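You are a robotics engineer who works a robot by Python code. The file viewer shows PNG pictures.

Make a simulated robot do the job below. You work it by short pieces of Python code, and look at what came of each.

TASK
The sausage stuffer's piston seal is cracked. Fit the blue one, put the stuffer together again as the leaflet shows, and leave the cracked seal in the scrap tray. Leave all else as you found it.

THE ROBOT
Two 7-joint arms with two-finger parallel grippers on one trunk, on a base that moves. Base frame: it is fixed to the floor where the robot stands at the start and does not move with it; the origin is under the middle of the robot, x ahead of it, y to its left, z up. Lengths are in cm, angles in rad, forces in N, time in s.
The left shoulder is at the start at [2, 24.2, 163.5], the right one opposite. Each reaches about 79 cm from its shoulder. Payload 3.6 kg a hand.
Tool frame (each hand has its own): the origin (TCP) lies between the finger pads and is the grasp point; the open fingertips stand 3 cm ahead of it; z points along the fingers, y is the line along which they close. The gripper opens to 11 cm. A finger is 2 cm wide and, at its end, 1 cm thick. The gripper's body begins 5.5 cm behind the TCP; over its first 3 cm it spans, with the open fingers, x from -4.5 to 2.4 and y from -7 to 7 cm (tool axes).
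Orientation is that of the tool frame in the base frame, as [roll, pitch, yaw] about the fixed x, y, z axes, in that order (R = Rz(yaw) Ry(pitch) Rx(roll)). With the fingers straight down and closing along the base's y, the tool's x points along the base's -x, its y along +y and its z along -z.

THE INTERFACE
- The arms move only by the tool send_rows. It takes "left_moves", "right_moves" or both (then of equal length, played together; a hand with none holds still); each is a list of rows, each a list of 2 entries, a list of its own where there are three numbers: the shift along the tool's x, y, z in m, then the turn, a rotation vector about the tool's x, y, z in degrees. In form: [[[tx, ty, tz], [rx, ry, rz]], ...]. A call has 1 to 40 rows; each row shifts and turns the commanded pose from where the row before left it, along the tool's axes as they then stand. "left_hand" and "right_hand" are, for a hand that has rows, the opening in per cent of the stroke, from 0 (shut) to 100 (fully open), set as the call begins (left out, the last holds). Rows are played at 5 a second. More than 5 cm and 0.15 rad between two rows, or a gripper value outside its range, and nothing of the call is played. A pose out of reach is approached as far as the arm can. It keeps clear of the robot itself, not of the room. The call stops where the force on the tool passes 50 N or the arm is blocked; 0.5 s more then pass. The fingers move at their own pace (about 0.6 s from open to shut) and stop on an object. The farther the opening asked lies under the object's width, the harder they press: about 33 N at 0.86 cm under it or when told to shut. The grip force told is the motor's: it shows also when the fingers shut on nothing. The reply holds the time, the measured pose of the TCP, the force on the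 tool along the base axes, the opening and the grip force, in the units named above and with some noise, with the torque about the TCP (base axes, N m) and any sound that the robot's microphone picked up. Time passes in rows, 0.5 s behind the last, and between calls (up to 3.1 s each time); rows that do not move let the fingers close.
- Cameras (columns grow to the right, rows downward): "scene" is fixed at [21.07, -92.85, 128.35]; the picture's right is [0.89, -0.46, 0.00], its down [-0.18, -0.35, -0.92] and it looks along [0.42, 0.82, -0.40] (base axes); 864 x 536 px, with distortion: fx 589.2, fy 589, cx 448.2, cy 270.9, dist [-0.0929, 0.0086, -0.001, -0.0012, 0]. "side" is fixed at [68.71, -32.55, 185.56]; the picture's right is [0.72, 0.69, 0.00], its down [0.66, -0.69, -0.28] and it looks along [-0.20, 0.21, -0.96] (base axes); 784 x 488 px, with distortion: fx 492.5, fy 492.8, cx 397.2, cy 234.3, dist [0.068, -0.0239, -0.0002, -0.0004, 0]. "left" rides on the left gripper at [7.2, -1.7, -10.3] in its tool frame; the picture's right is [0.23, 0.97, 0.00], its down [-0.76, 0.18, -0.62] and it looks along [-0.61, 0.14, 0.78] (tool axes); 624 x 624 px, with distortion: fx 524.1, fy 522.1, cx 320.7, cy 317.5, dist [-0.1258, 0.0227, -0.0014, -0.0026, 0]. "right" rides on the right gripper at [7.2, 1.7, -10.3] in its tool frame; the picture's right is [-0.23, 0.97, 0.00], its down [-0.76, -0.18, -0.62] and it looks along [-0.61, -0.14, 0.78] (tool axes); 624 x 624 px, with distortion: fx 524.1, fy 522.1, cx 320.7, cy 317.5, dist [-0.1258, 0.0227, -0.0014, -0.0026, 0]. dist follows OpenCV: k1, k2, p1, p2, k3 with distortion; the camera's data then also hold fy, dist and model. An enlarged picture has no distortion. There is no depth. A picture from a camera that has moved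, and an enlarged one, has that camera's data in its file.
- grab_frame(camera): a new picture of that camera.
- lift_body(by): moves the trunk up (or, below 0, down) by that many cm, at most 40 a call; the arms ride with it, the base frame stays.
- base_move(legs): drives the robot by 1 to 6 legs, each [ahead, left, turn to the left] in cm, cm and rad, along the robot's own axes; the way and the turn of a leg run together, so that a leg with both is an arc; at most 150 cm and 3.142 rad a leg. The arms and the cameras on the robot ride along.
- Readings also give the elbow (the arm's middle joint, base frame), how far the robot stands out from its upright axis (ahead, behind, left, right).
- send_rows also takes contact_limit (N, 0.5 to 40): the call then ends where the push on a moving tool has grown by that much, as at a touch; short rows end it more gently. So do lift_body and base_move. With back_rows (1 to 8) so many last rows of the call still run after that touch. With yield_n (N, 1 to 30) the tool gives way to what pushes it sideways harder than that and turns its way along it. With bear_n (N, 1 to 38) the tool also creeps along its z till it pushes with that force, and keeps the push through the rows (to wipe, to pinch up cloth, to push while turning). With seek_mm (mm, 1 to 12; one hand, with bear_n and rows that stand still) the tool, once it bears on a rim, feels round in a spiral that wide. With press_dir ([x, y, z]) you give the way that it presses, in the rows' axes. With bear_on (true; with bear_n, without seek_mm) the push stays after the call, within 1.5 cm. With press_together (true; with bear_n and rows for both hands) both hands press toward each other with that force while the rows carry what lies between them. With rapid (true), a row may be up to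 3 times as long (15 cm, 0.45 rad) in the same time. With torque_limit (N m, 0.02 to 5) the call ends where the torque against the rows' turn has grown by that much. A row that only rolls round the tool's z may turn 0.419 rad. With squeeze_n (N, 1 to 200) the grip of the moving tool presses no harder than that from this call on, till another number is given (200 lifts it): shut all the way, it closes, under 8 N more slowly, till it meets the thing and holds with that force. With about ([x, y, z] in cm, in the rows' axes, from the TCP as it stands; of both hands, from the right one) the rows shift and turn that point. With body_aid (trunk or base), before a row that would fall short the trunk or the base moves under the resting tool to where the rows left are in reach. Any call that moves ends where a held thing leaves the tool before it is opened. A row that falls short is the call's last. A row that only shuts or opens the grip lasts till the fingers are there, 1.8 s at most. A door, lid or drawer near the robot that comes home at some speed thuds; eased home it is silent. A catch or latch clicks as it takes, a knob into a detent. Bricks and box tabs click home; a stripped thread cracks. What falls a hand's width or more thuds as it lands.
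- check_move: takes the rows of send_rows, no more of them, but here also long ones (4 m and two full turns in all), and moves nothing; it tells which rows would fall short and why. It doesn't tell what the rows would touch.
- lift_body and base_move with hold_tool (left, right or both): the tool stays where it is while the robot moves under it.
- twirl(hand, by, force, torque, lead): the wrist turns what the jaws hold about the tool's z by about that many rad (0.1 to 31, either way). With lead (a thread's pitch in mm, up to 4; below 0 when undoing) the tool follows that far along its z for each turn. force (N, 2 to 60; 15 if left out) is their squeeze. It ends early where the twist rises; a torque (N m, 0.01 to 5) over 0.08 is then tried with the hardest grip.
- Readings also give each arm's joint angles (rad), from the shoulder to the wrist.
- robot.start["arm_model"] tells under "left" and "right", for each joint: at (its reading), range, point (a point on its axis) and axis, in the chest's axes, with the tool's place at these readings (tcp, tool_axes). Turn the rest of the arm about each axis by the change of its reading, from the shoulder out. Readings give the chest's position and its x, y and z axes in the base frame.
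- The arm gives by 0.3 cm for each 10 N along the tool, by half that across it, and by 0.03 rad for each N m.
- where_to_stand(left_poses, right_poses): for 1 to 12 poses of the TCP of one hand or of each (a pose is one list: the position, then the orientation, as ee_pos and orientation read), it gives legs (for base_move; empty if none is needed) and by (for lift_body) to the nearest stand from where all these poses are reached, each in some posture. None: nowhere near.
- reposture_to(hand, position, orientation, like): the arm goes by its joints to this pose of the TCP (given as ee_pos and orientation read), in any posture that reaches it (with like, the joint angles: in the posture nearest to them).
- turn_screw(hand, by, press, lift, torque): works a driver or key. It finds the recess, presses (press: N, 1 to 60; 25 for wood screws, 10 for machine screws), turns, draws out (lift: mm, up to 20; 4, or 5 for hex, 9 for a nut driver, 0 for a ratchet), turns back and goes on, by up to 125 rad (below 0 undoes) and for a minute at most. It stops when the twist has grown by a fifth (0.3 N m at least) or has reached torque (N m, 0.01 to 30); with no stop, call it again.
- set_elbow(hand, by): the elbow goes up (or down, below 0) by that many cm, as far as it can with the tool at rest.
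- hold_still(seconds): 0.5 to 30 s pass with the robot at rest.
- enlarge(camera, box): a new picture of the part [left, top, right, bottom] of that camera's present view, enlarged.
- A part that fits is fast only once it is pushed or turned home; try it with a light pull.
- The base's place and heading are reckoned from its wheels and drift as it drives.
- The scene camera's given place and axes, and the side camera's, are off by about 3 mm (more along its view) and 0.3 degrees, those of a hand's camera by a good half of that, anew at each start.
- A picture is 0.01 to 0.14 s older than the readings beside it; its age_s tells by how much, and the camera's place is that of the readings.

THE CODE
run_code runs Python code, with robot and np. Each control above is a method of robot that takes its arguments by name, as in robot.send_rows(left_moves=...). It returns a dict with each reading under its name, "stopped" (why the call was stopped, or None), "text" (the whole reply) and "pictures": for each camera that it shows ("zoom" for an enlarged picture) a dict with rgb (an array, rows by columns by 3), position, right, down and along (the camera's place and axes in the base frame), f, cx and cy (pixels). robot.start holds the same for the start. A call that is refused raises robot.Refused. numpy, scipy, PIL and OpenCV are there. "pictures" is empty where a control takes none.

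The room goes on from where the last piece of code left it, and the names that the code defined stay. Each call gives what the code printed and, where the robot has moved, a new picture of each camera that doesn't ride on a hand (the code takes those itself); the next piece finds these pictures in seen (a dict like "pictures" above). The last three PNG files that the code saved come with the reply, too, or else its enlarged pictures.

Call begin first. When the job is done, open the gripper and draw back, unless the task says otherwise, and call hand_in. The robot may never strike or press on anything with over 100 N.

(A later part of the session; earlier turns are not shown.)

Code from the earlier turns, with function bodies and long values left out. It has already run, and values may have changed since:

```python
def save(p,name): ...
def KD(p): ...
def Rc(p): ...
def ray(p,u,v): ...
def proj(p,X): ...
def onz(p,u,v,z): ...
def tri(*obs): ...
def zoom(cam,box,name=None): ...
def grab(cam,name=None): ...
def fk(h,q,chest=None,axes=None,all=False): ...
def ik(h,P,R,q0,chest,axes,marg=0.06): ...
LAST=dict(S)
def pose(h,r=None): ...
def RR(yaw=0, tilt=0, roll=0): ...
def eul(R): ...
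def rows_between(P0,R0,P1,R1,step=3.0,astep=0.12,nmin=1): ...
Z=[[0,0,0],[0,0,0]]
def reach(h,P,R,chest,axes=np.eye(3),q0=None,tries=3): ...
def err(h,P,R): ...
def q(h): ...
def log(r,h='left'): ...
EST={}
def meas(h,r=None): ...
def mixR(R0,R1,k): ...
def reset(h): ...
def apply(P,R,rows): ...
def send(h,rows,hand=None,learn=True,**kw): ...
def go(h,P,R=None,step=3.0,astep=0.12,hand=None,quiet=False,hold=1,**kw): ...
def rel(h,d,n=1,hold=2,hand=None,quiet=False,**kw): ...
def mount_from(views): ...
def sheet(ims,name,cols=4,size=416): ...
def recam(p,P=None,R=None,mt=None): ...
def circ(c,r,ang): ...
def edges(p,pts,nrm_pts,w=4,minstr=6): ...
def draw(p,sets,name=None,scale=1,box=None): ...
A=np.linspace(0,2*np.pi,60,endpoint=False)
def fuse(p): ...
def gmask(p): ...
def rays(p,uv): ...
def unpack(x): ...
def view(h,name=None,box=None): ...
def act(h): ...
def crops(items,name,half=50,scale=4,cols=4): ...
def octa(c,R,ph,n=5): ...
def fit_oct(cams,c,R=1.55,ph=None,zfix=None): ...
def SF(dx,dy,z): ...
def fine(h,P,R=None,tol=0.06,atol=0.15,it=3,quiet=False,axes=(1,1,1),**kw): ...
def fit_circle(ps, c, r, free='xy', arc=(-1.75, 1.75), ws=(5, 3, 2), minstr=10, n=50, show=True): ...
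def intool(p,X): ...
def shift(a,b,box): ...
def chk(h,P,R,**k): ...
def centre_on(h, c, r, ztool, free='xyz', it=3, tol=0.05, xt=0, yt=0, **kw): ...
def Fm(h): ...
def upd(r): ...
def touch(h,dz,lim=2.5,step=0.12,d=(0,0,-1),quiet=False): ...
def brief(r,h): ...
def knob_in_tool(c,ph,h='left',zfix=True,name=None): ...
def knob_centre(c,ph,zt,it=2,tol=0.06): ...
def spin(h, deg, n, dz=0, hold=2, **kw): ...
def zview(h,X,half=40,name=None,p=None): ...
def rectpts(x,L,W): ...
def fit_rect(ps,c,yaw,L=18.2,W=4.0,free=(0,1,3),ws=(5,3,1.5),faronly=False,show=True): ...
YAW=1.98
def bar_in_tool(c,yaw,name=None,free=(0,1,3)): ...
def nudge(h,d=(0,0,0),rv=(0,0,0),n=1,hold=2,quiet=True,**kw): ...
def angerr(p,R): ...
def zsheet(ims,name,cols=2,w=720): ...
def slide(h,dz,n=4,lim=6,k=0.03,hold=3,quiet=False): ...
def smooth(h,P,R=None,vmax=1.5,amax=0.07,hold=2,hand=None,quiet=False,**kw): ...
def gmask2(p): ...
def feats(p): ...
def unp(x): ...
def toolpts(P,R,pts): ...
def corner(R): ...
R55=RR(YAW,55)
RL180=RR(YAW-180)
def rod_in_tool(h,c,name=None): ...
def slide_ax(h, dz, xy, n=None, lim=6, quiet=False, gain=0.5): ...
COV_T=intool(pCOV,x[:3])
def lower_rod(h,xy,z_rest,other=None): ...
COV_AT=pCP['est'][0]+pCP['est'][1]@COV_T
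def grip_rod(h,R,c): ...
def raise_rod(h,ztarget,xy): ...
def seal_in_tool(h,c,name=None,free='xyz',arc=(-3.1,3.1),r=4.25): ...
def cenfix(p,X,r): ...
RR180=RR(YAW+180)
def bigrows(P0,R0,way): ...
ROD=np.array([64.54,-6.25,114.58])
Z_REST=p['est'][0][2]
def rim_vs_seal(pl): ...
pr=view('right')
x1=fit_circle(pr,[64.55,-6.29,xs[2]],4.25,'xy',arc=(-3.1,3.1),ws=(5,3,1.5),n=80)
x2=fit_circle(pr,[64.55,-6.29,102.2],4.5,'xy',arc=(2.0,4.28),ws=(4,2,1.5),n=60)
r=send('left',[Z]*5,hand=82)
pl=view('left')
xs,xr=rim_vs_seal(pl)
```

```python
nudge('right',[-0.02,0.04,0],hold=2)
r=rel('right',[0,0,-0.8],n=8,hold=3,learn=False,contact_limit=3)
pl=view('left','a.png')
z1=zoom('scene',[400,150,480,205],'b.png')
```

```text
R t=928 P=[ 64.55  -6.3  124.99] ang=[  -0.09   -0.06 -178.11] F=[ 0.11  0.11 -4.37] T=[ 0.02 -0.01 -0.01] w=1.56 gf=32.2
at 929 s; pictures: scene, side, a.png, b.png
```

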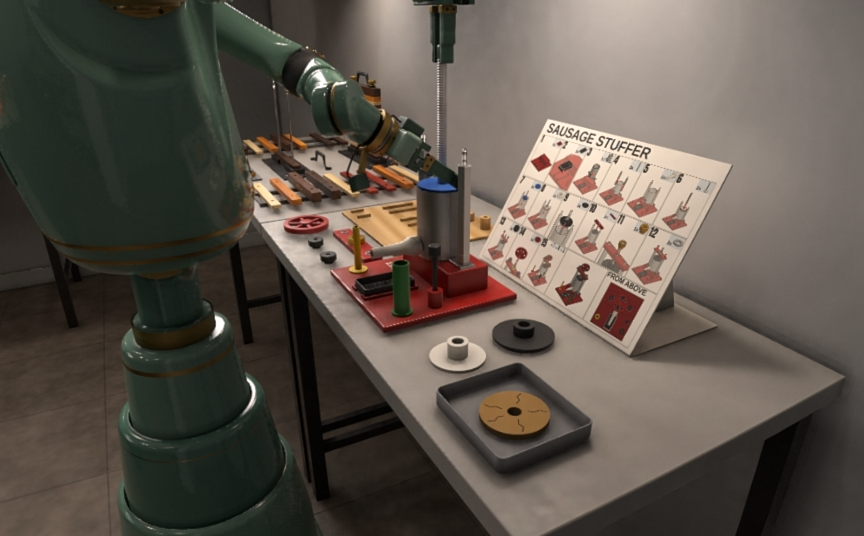

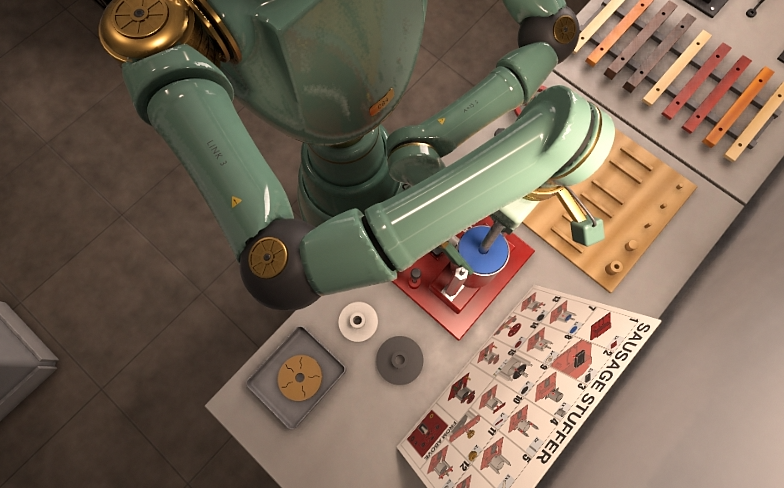

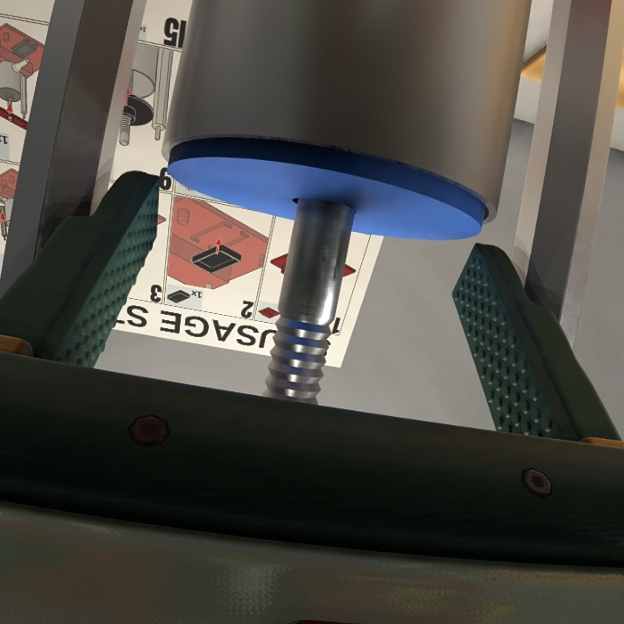

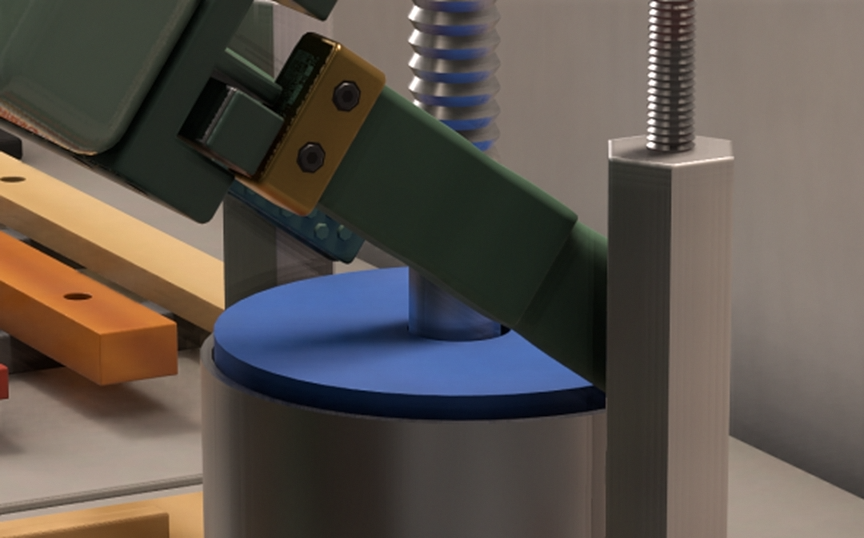

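```python
r=slide_ax('right',-1.5,[64.55,-6.28],lim=3)
f3=np.array([np.cos(np.radians(YAW)),np.sin(np.radians(YAW)),0])
r=rel('left',-4*f3+[0,0,1.2],n=6,contact_limit=4,learn=False)
r=rel('left',-3*f3+[0,0,1.5],n=3,contact_limit=4,learn=False)
ok=lower_rod('right',[64.55,-6.28],Z_REST); print(ok, act('right')[0][2]-Z_REST)
pr=view('right','a.png')
z1=zoom('scene',[385,85,505,205],'b.png')
```

```text
R t=930 P=[ 64.6   -6.33 123.62] ang=[  -0.09   -0.06 -178.11] F=[ 0.   -0.19 -4.19] T=[0.02 0.01 0.  ] w=1.56 gf=32.7
L t=933 P=[ 58.87  -6.29 106.41] ang=[ -0.15 -54.77   1.92] F=[-0.2  -0.06 -0.1 ] T=[ 0.06  0.   -0.02] w=8.99 gf=0.0
L t=935 P=[ 55.88  -6.3  107.83] ang=[ -0.03 -54.77   1.92] F=[-0.05  0.29  0.13] T=[ 0.01  0.   -0.03] w=8.99 gf=0.1
R t=938 P=[ 64.51  -6.26 121.41] ang=[  -0.09   -0.06 -178.11] F=[-0.04  0.12 -4.34] T=[ 0.    0.03 -0.01] w=1.56 gf=32.4
R t=940 P=[ 64.51  -6.36 119.58] ang=[  -0.09   -0.06 -178.11] F=[-0.21  0.14 -4.21] T=[-0.02 -0.01 -0.01] w=1.56 gf=32.5
R t=943 P=[ 64.41  -6.37 117.48] ang=[  -0.09   -0.17 -178.11] F=[ 0.17 -0.11 -4.8 ] T=[0.   0.   0.02] w=1.56 gf=32.3
R t=945 P=[ 64.49  -6.32 115.57] ang=[  -0.09   -0.06 -178.11] F=[ 0.25  0.01 -4.41] T=[ 0.01  0.01 -0.02] w=1.56 gf=32.3
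R t=946 P=[ 64.51  -6.31 115.35] ang=[  -0.09   -0.06 -178.11] F=[-0.11  0.28 -4.2 ] T=[ 0.   -0.03 -0.01] w=1.56 gf=32.5
R t=947 P=[ 64.26  -6.3  115.01] ang=[  -0.09   -0.06 -178.11] F=[ 0.19  0.41 -4.44] T=[-0.02 -0.02  0.02] w=1.56 gf=32.4
R t=949 P=[ 64.43  -6.32 115.11] ang=[  -0.09   -0.06 -178.11] F=[ 0.09  0.23 -4.51] T=[0.04 0.   0.01] w=1.56 gf=32.3
R t=950 P=[ 64.47  -6.36 114.93] ang=[  -0.09   -0.17 -178.11] F=[ 0.13 -0.07 -2.83] T=[-0.07  0.04  0.01] w=1.56 gf=31.9
R t=951 P=[ 64.37  -6.35 114.91] ang=[  -0.09    0.06 -178.11] F=[0.59 0.26 1.48] T=[-0.04 -0.06 -0.05] w=1.56 gf=32.0
True 0.015036273737038641
at 951 s; pictures: scene, side, a.png, b.png
```

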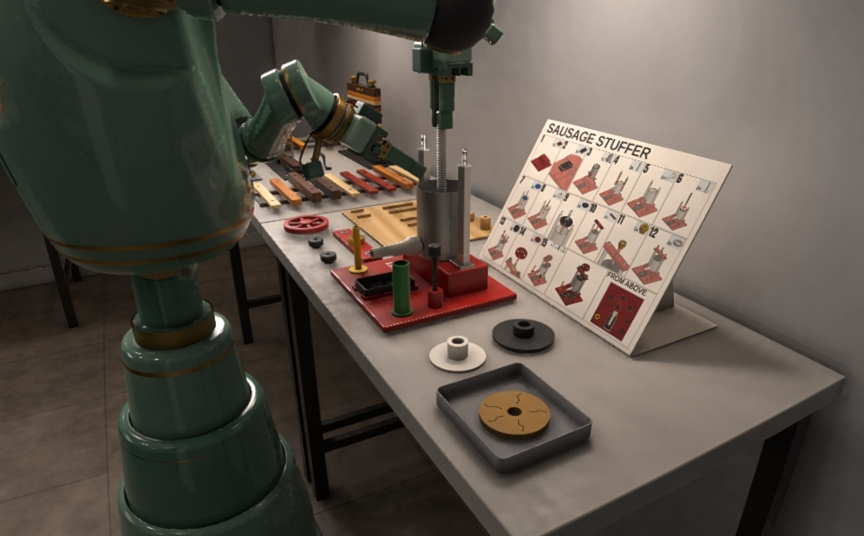

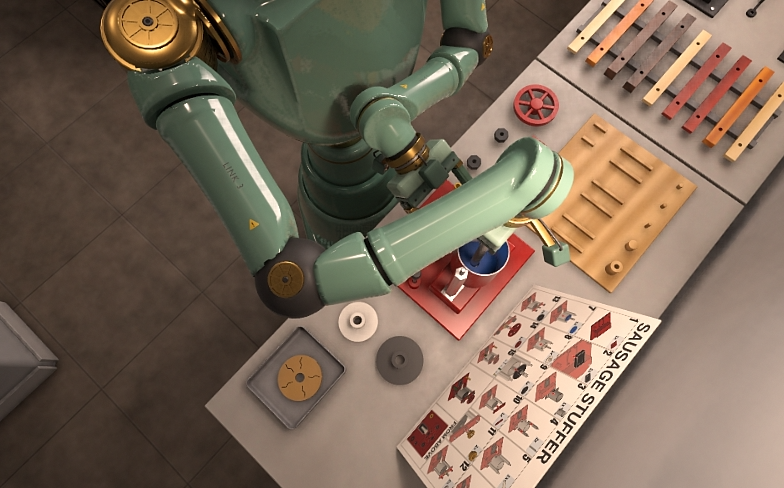

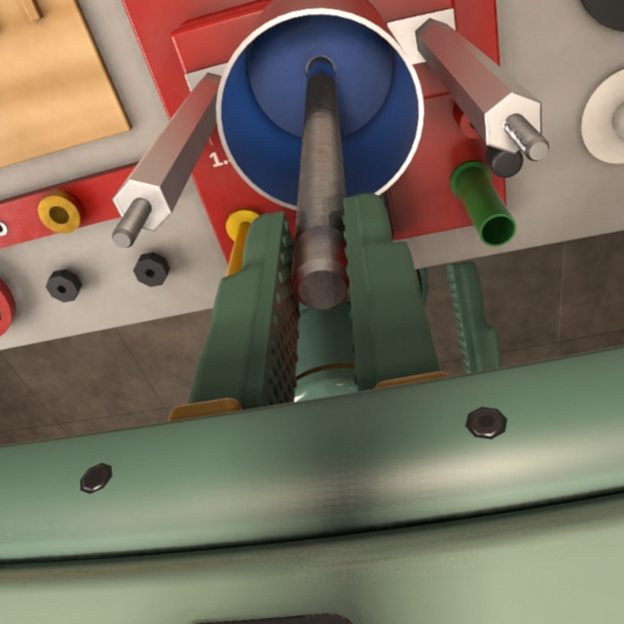

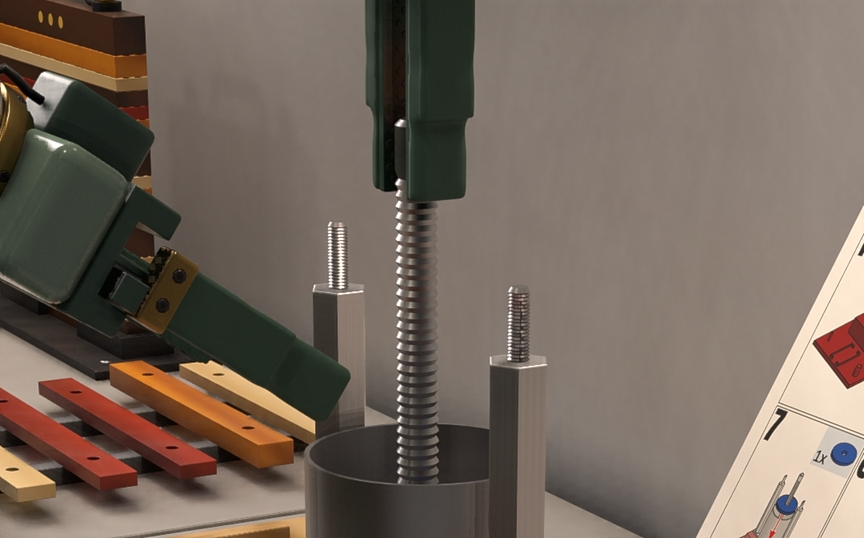

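```python
r=rel('right',[0.08,0,0.03],hold=2,learn=False)
r=send('right',[Z]*4,hand=30); brief(r,'right')
r=rel('right',[0,0,6],n=5,contact_limit=5,learn=False)
p,c,t=rod_in_tool('right',ROD)
pz=zview('right',[64.55,-6.29,95],130,'a.png')
r=go('right',[64.55,-6.3,126],RR180)
E=EST['right']
way=[([62,-32,126],RR180),([62,-34,124],RR(60)),([66,-29.7,118],R55),([62,-29.7,100],R55),([53.3,-29.75,93],R55),([53.3,-29.75,87.7],R55)]
rows=bigrows(E['P'],E['R'],way); print(len(rows)); print(robot.check_move(right_moves=rows)['text'])
E=EST['left']
way=[([58,12,112],R55),([58,20,124],RR(0)),([60,20,126],RR(-90)),([60,20,126],RL180)]
rows=bigrows(E['P'],E['R'],way); print(len(rows)); print(robot.check_move(left_moves=rows)['text']); q('left')
```

```text
R t=952 P=[ 64.49  -6.24 114.92] ang=[   0.03   -0.17 -178.11] F=[ 0.15 -0.32  1.41] T=[-0.08  0.03  0.01] w=1.56 gf=32.2
R t=953 P=[ 64.5   -6.22 114.88] ang=[  -0.09   -0.34 -178.05] F=[-0.01 -0.08 -0.72] T=[-0.05  0.   -0.01] w=3.35 gf=0.0
R t=956 P=[ 64.63  -6.29 120.76] ang=[  -0.09   -0.34 -178.05] F=[ 0.17 -0.3   0.38] T=[0.   0.   0.01] w=3.35 gf=0.1
  rod tip [ 64.57  -6.36 114.58] tool [-0.04  0.1   6.29] tcp [ 64.64  -6.27 120.87] [ 0.01 -0.16  0.08]
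R t=957 P=[ 64.54  -6.25 126.17] ang=[   0.15    0.06 -178.11] F=[0.2 0.2 0.5] T=[-0.02 -0.01 -0.02] w=3.35 gf=0.1
25
every row is in reach
20
left hand would fall short: row 1, 2, 3, 4, 5, 6, 7, 8, 9, 10, 11, 12, 13, 14, 15, 16, 17, 18, 19, 20 (row 1: the arm would meet the robot's body; short by 4.3 cm and 0.0 rad; another posture of the arm reaches the last pose; with body_aid the robot looks for a place from which the rows are in reach)
left [ 0.47 -0.06 -1.27  1.92  0.27 -2.25  1.94] elbow [36.45, 19.7, 107.41] chest [20.86, -0.15, 135.37] []
at 957 s; pictures: scene, side, a.png
```

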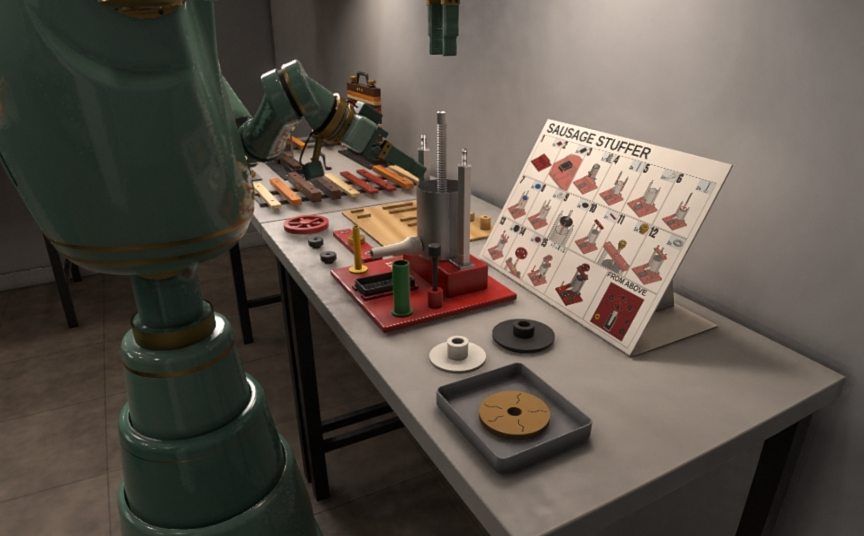

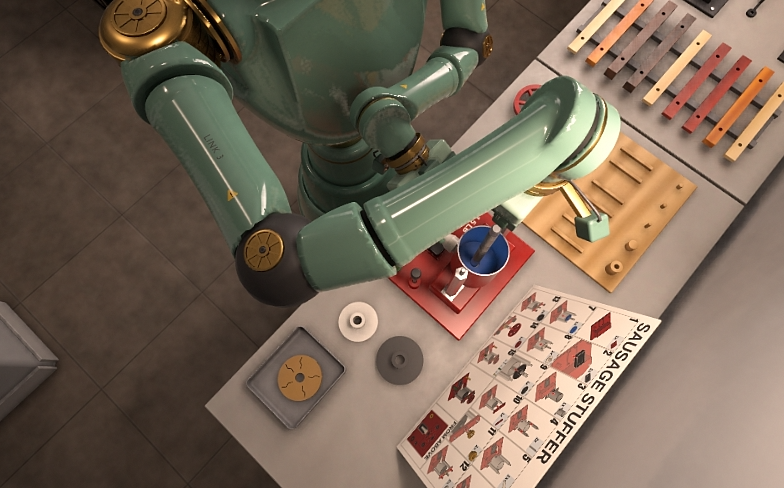

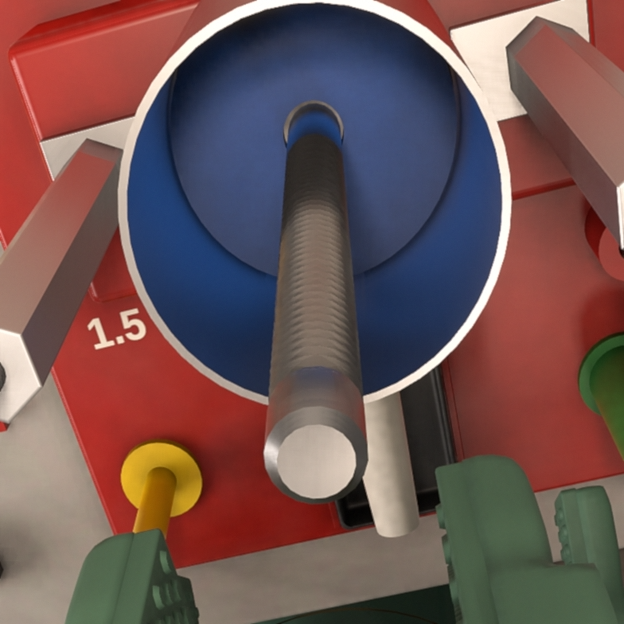

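```python
r=go('right',[62,-32,126],RR180)
r=go('right',[62,-34,124],RR(60))
r=go('right',[66,-29.7,118],R55,hand=43); q('right')
E=EST['left']; print(E['P'])
for way in ([([58,-6.3,112],R55),([59,-6.3,121],R55),([62,12,122],R55),([60,20,124],RR(0)),([60,20,126],RR(-90)),([60,20,126],RL180)],
            [([57,-6.3,116],RR(YAW,35)),([58,-6.3,121],RR(YAW,20)),([60,20,124],RR(0)),([60,20,126],RR(-90)),([60,20,126],RL180)]):
    rows=bigrows(E['P'],E['R'],way); print(len(rows)); print(robot.check_move(left_moves=rows)['text'])
```

```text
R t=960 P=[ 62.   -32.03 126.03] ang=[  -0.03    0.23 -178.11] F=[-0.9  0.3 -1. ] T=[ 0.02  0.   -0.01] w=3.35 gf=0.1
R t=963 P=[ 62.01 -34.15 124.09] ang=[-0.03 -0.06 60.08] F=[0.5 0.3 1.4] T=[-0.01  0.01 -0.04] w=3.35 gf=0.1
R t=966 P=[ 65.89 -29.87 118.19] ang=[  0.09 -55.     2.1 ] F=[ 0.  -0.1 -0.6] T=[0.   0.01 0.02] w=4.76 gf=0.1
right [ 1.38  1.3  -1.57  2.34  0.79 -1.23  1.66] elbow [33.01, -53.48, 132.86] chest [20.83, -0.15, 135.39] ["right joints allow a turn about the tool's z of: [1.396, -4.887]"]
[ 56.09  -6.57 107.58]
23
left hand would fall short: row 8, 9, 10, 11, 12, 13, 14, 15, 16, 17, 18, 19, 20, 21, 22, 23 (row 8: the arm would meet the robot's body; short by 0.9 cm and 0.105 rad; another posture of the arm reaches the last pose; with body_aid the robot looks for a place from which the rows are in reach)
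20
left hand would fall short: row 2, 3, 4, 5, 6, 7, 8, 9, 10, 11, 12, 13, 14, 15, 16, 17, 18, 19, 20 (row 2: the arm would meet the robot's body; short by 3.1 cm and 0.122 rad; another posture of the arm reaches the last pose; with body_aid the robot looks for a place from which the rows are in reach)
at 966 s; pictures: scene, side
```

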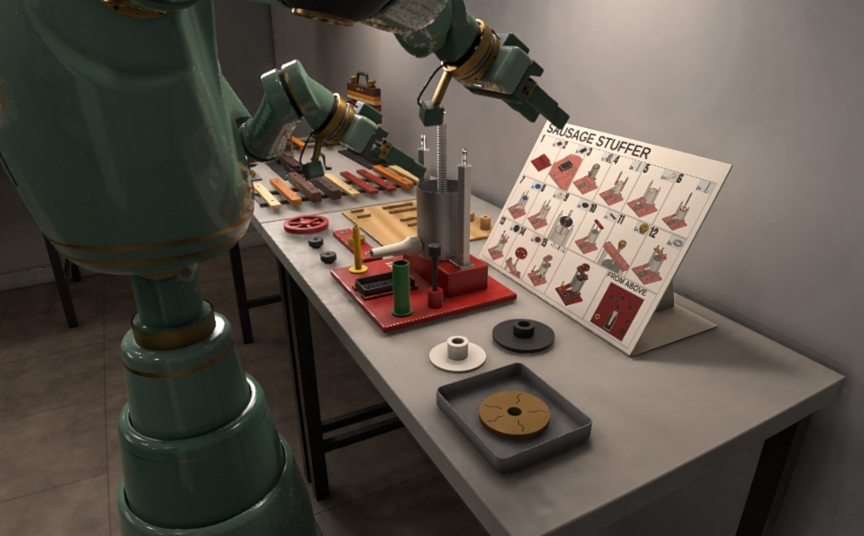

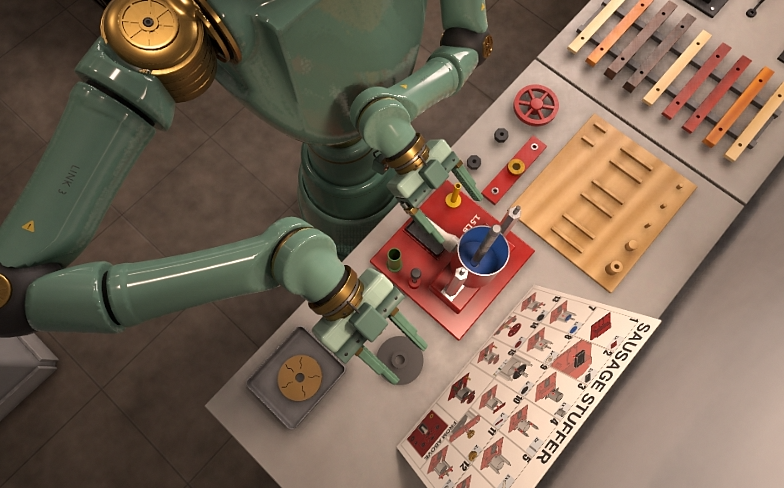

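```python
r=upd(robot.set_elbow(hand='left',by=14)); brief(r,'left'); q('left'); reset('left')
E=EST['left']; print(E['P'])
for way in ([([58,-6.3,112],R55),([59,-6.3,121],R55),([62,12,122],R55),([60,20,124],RR(0)),([60,20,126],RR(-90)),([60,20,126],RL180)],
            [([58,-6.3,112],R55),([59,-6.3,121],R55),([66,12,122],R55),([66,20,124],RR(0)),([64,20,126],RR(-90)),([62,20,126],RL180)]):
    rows=bigrows(E['P'],E['R'],way); print(len(rows)); print(robot.check_move(left_moves=rows)['text'])
```

```text
L t=967 P=[ 55.89  -6.35 107.84] ang=[ -0.03 -55.12   1.87] F=[1.  0.3 0.2] T=[ 0.02 -0.03 -0.02] w=8.99 gf=0.0
    left hand out of reach, approached as far as the arm can: row 1
left [ 0.87  0.   -1.58  1.92  0.87 -2.54  2.57] elbow [45.81, 21.3, 114.44] chest [20.85, -0.16, 135.41] []
[ 55.89  -6.35 107.84]
23
left hand would fall short: row 8, 9, 10, 11, 12, 13, 14, 15, 16, 17, 18, 19, 20, 21, 22, 23 (row 8: the arm would meet the robot's body; short by 0.9 cm and 0.105 rad; another posture of the arm reaches the last pose; with body_aid the robot looks for a place from which the rows are in reach)
23
every row is in reach
at 967 s; pictures: scene, side
```

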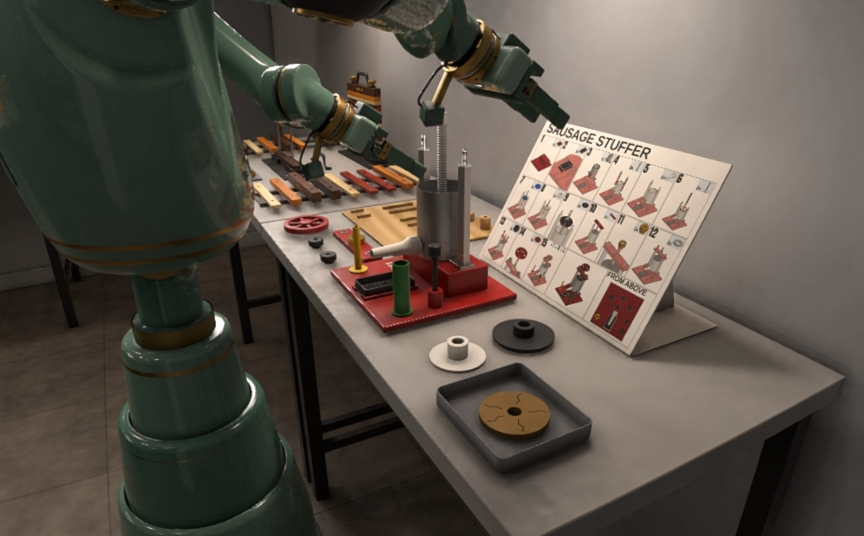

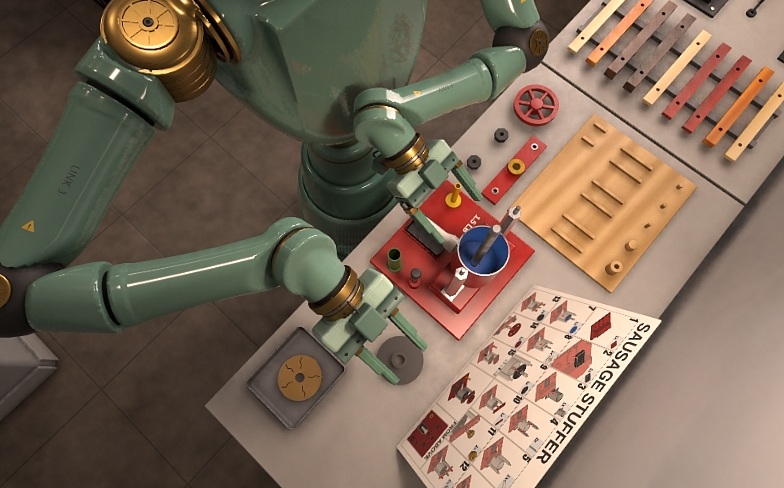

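```python
for P_,R_,hd in [([58,-6.3,112],R55,None),([59,-6.3,121],R55,None),([66,12,122],R55,None),([66,20,124],RR(0),28),([64,20,126],RR(-90),None),([62,20,126],RL180,None)]:
    r=go('left',P_,R_,hand=hd,step=2.5)
    if r['stopped'] or 'out of reach' in r['text']: break
q('left')
```

```text
L t=968 P=[ 58.03  -6.63 112.29] ang=[ -0.03 -54.95   1.92] F=[ 0.1 -0.2  0.2] T=[-0.03  0.01 -0.01] w=8.99 gf=0.0
L t=970 P=[ 59.01  -6.25 120.92] ang=[ -0.03 -54.95   1.81] F=[ 0.   0.  -0.4] T=[ 0.02  0.02 -0.01] w=8.99 gf=0.0
L t=972 P=[ 65.86  12.05 121.9 ] ang=[ -0.03 -54.77   1.75] F=[ 0.2 -0.1  0.2] T=[0.04 0.03 0.  ] w=8.99 gf=0.0
L t=974 P=[ 66.03  19.87 123.93] ang=[ 0.21 -0.06  0.26] F=[ 0.6 -0.1  0.3] T=[ 0.02 -0.04 -0.04] w=3.14 gf=0.0
L t=977 P=[ 63.97  19.95 125.85] ang=[  0.03   0.11 -89.7 ] F=[ 0.  -0.1 -0.1] T=[0.   0.   0.01] w=3.14 gf=0.1
L t=980 P=[ 62.    19.81 125.89] ang=[  -0.21    0.17 -177.65] F=[-0.2 -0.7  0.3] T=[ 0.   -0.01  0.03] w=3.14 gf=0.1
left [ 1.61  0.76 -1.26  1.87  2.57 -2.39 -1.07] elbow [47.26, 43.32, 136.63] chest [20.98, -0.1, 135.26] ["left joints allow a turn about the tool's z of: [2.269, -4.887]"]
at 980 s; pictures: scene, side
```

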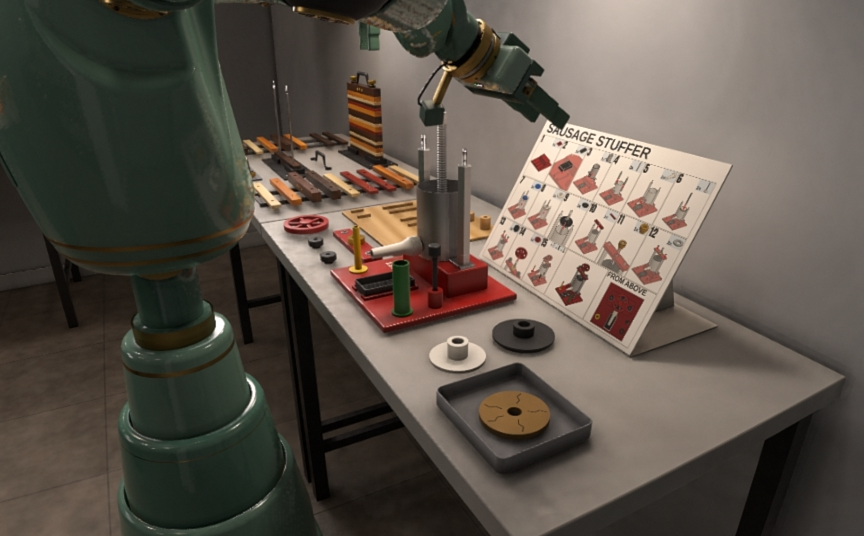

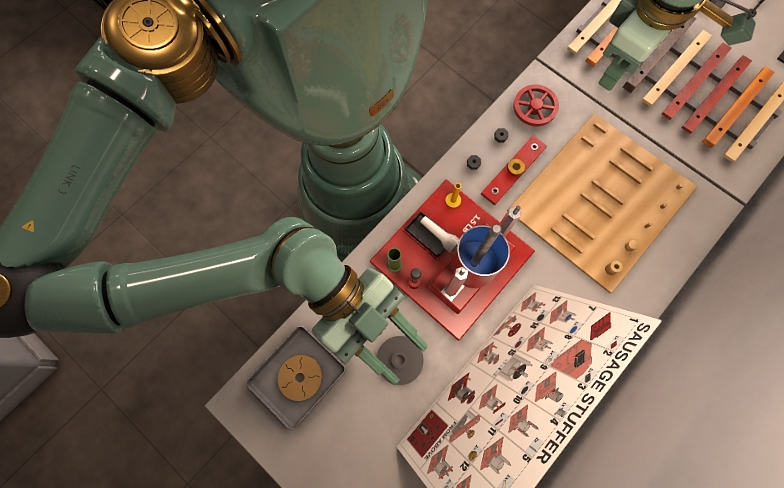

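```python
r=go('right',[62,-29.7,100],R55,step=2.5)
r=go('right',[53.3,-29.75,93],R55,step=2)
r=go('right',[53.3,-29.75,90.0],R55,step=1); q('right')
print(COV_AT,COV_T)
p=view('right'); COVC=np.array([55.03,-29.62,84.55])
x=fit_circle(p,COVC,4.0,'xyz',arc=(-3.1,3.1),ws=(6,3,1.5),n=80)
xh=fit_circle(p,x[:3]+[0,0,2.4],1.5,'xyz',arc=(-3.1,3.1),ws=(6,3,1.5),n=60)
print(p['est'][0],intool(p,x[:3]))
draw(p,[circ(x[:3],4.0,A),circ(xh[:3],1.5,A[::2])],'a.png',1.5)
```

```text
R t=983 P=[ 62.13 -29.71  99.87] ang=[  0.15 -54.83   2.15] F=[-0.3  0.7  0.8] T=[ 0.   -0.02  0.02] w=4.76 gf=0.0
R t=985 P=[ 53.34 -29.53  92.71] ang=[  0.09 -54.89   1.64] F=[ 0.1  0.4 -0.1] T=[ 0.01 -0.01  0.03] w=4.76 gf=0.1
R t=986 P=[ 53.3  -29.72  89.94] ang=[  0.15 -54.95   1.7 ] F=[ 0.1 -0.2  0.6] T=[ 0.   -0.04 -0.01] w=4.76 gf=0.2
right [ 0.65  1.07 -1.82  1.96 -0.35 -1.21  2.4 ] elbow [31.75, -50.38, 120.87] chest [20.88, -0.08, 135.48] ["right joints allow a turn about the tool's z of: [3.316, -5.76]"]
[ 55.05 -29.64  84.55] [1.53 0.06 3.21]
circle [ 55.4  -29.63  84.52   4.  ] inl 60 / 65
circle [ 55.18 -29.61  86.87   1.5 ] inl 41 / 52
[ 53.3  -29.78  89.93] [3.23 0.08 4.83]
at 986 s; pictures: scene, side, a.png
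```

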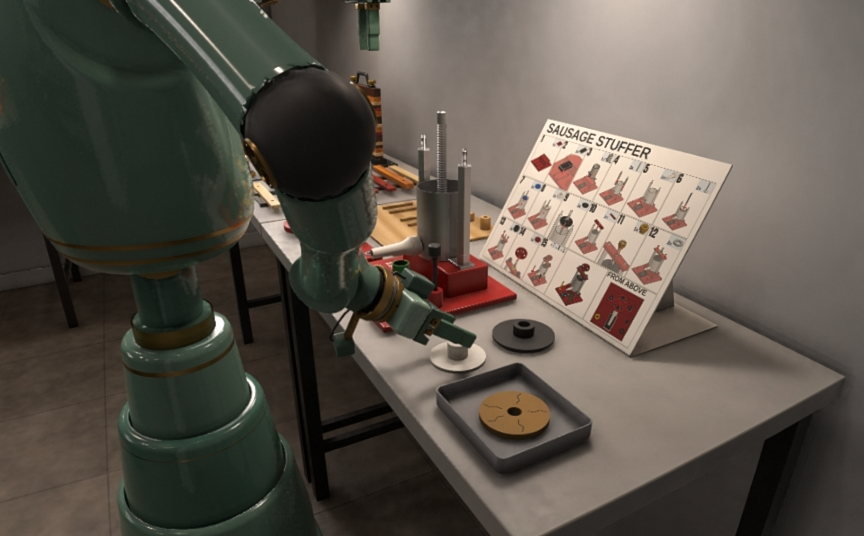

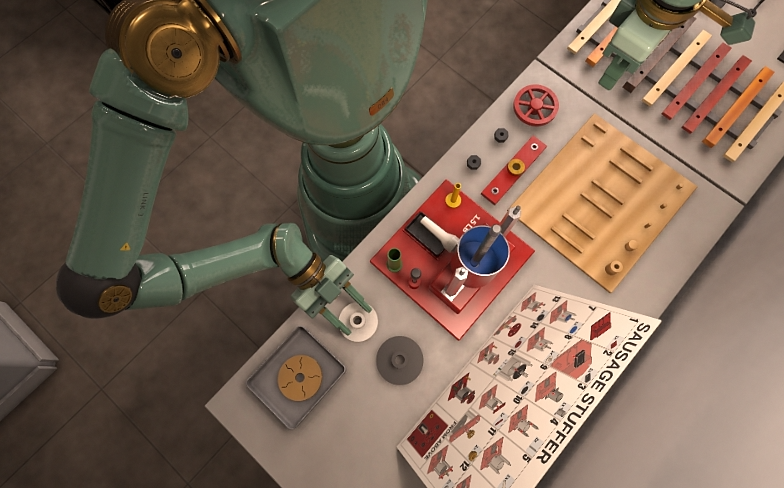

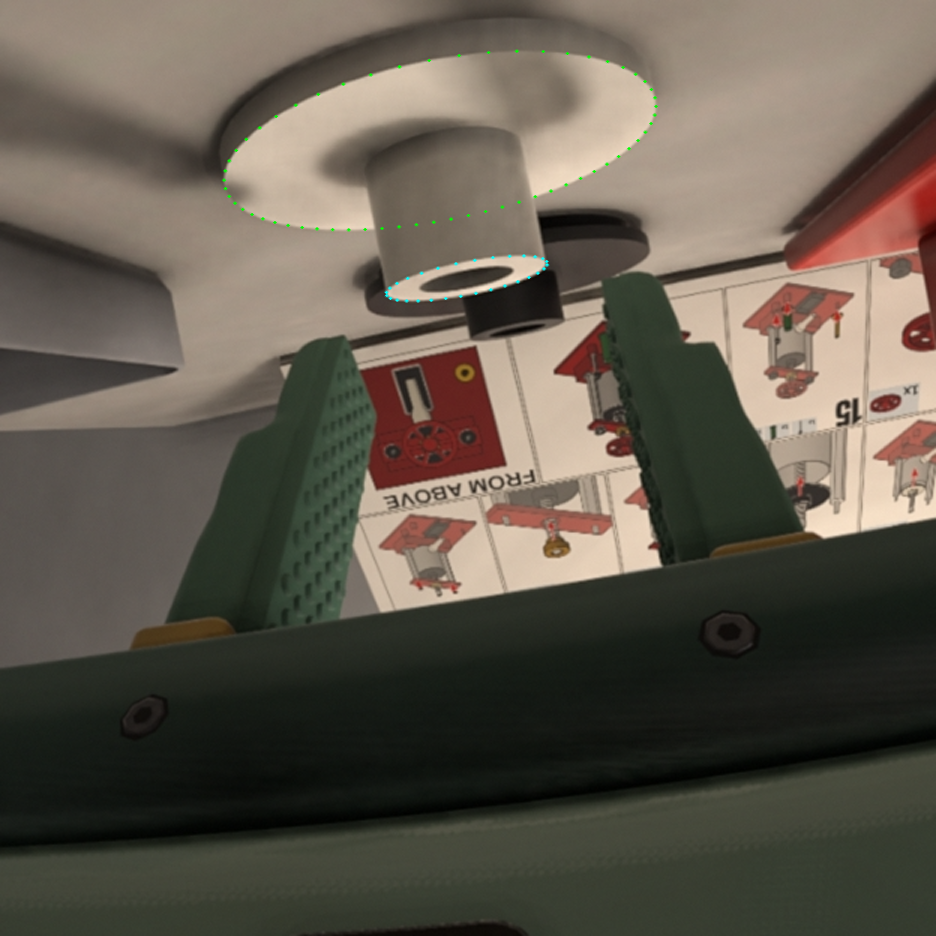

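```python
Pg=np.array([53.38,-29.68,87.62])
r=go('right',Pg+[0,0,0.4],R55,step=0.7,contact_limit=4)
fine('right',Pg,R55,contact_limit=4)
def cov_in_tool(h,c,name=None):
    p=view(h)
    x=fit_circle(p,c,4.0,'xyz',arc=(-3.1,3.1),ws=(6,3,1.5),n=80,show=False)
    t=intool(p,x[:3]); print('  cover',x[:3],'tool',t,'tcp',p['est'][0])
    if name: draw(p,[circ(x[:3],4.0,A),circ(x[:3]+[0,0,2.4],1.5,A[::2])],name,1.5)
    return p,x[:3],t
p,c,t=cov_in_tool('right',[55.25,-29.62,84.53])
r=send('right',[Z]*7,hand=0,squeeze_n=10); brief(r,'right')
r=send('right',[Z]*4,hand=0,squeeze_n=30); brief(r,'right')
p,c,t=cov_in_tool('right',c)
r=rel('right',[0,0,1],n=4,contact_limit=8,learn=False)
r=rel('right',[0,0,4],n=5,contact_limit=8,learn=False)
P,R=act('right'); p,c,t=cov_in_tool('right',P+R@t,'a.png')
```

```text
R t=988 P=[ 53.39 -29.62  87.9 ] ang=[  0.03 -54.95   1.7 ] F=[0.4 0.5 1. ] T=[ 0.01 -0.02 -0.01] w=4.76 gf=0.0
fine right at [ 53.38 -29.69  87.6 ] err [-0.    0.01  0.02] [-0.07 -0.11  0.21] n 3
  cover [ 55.24 -29.62  84.43] tool [1.52 0.01 3.34] tcp [ 53.38 -29.69  87.6 ]
R t=992 P=[ 53.44 -29.71  87.56] ang=[ -0.15 -55.06   2.33] F=[-0.08 -0.16 -0.02] T=[ 0.03 -0.02 -0.01] w=2.92 gf=8.9
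R t=993 P=[ 53.48 -29.71  87.56] ang=[ -0.03 -55.06   2.21] F=[-0.32  0.05  0.33] T=[ 0.02 -0.04  0.  ] w=2.87 gf=31.3
  cover [ 55.24 -29.67  84.44] tool [1.55 0.05 3.26] tcp [ 53.46 -29.79  87.57]
R t=994 P=[ 53.53 -29.75  88.51] ang=[ -0.03 -55.06   2.21] F=[ 0.05 -0.34 -0.14] T=[0.04 0.04 0.03] w=2.87 gf=30.6
R t=996 P=[ 53.49 -29.73  92.67] ang=[ -0.03 -55.06   2.21] F=[ 0.23 -0.38 -0.38] T=[ 0.01  0.   -0.03] w=2.87 gf=31.7
  cover [ 55.3  -29.6   89.56] tool [1.54 0.06 3.27] tcp [ 53.51 -29.72  92.7 ]
at 997 s; pictures: scene, side, a.png
```

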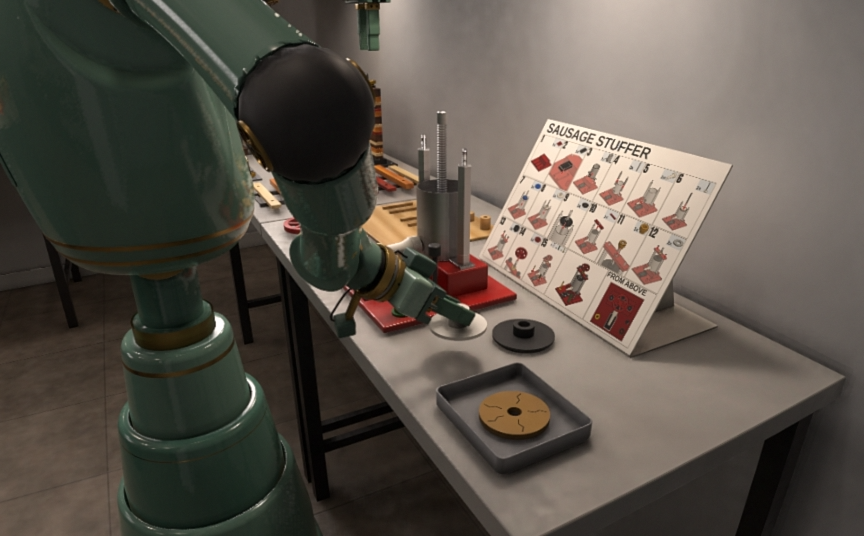

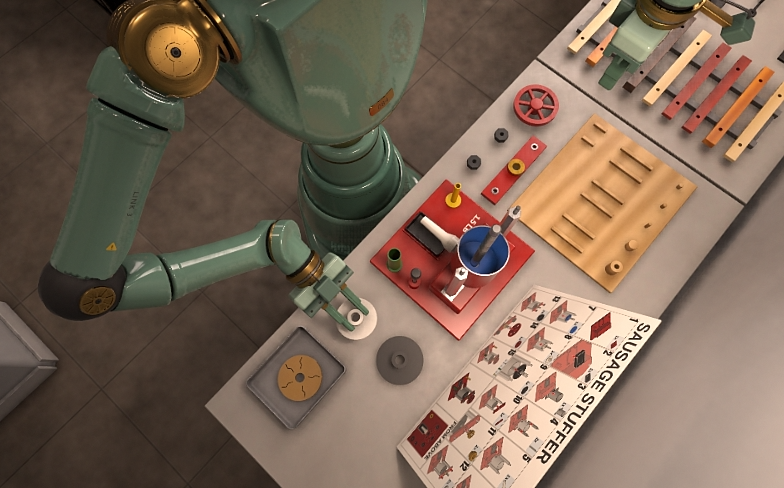

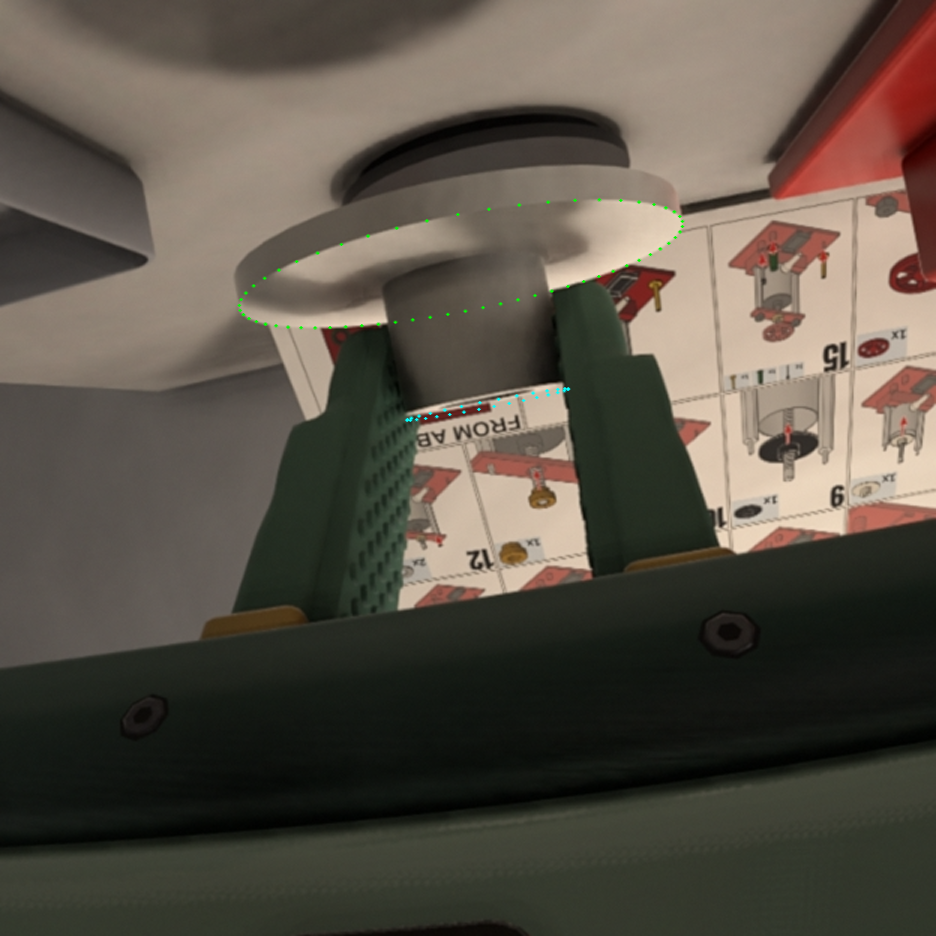

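```python
COV_T2=t.copy(); off=R55@COV_T2; print(off)
r=smooth('right',[62,-29.7,100],R55,vmax=3)
r=smooth('right',[66,-29.7,120.5],R55,vmax=3)
Pt=np.r_[np.array([64.54,-6.28])-off[:2]+[0.03,0],119.6]
r=smooth('right',[Pt[0],Pt[1],120.5],R55,vmax=3)
r=smooth('right',Pt,R55,vmax=1)
fine('right',Pt,R55); q('right')
p,c,t=cov_in_tool('right',Pt+off)
rod=np.array([64.54,-6.28,114.58])
pz=zview('right',rod,70)
draw(pz,[circ(rod,0.6,A[::3]),circ(rod-[0,0,0.2],0.8,A[::3]),circ(rod-[0,0,2.1],0.8,A[::3])],'a.png',1.3)
z1=zoom('scene',[385,70,505,190],'b.png')
z2=zoom('side',[455,190,545,280],'c.png')
```

```text
[ 1.79  0.12 -3.14]
R t=998 P=[ 61.99 -29.8  100.07] ang=[  0.09 -54.95   2.38] F=[ 0.59 -0.22 -0.49] T=[-0.02 -0.01 -0.02] w=2.87 gf=31.4
R t=1001 P=[ 66.28 -29.87 120.32] ang=[ -0.03 -54.95   2.38] F=[ 0.18  0.2  -0.35] T=[0.   0.01 0.03] w=2.87 gf=30.9
R t=1004 P=[ 62.9   -6.39 120.75] ang=[  0.09 -54.95   2.38] F=[-0.27 -0.09 -0.42] T=[-0.05  0.03  0.  ] w=2.87 gf=30.9
R t=1005 P=[ 62.73  -6.54 119.64] ang=[  0.09 -55.06   2.27] F=[-0.16  0.03 -0.49] T=[-0.01 -0.01 -0.07] w=2.87 gf=30.9
fine right at [ 62.82  -6.48 119.57] err [-0.04  0.08  0.03] [-0.03 -0.02  0.27] n 3
right [ 1.47  0.46 -1.61  2.28  1.23 -2.19  2.47] elbow [51.78, -35.42, 130.99] chest [20.79, -0.09, 135.11] ["right joints allow a turn about the tool's z of: [1.745, -6.109]"]
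  cover [ 64.62  -6.37 116.42] tool [1.54 0.06 3.28] tcp [ 62.82  -6.48 119.57]
at 1007 s; pictures: scene, side, a.png, b.png, c.png
```

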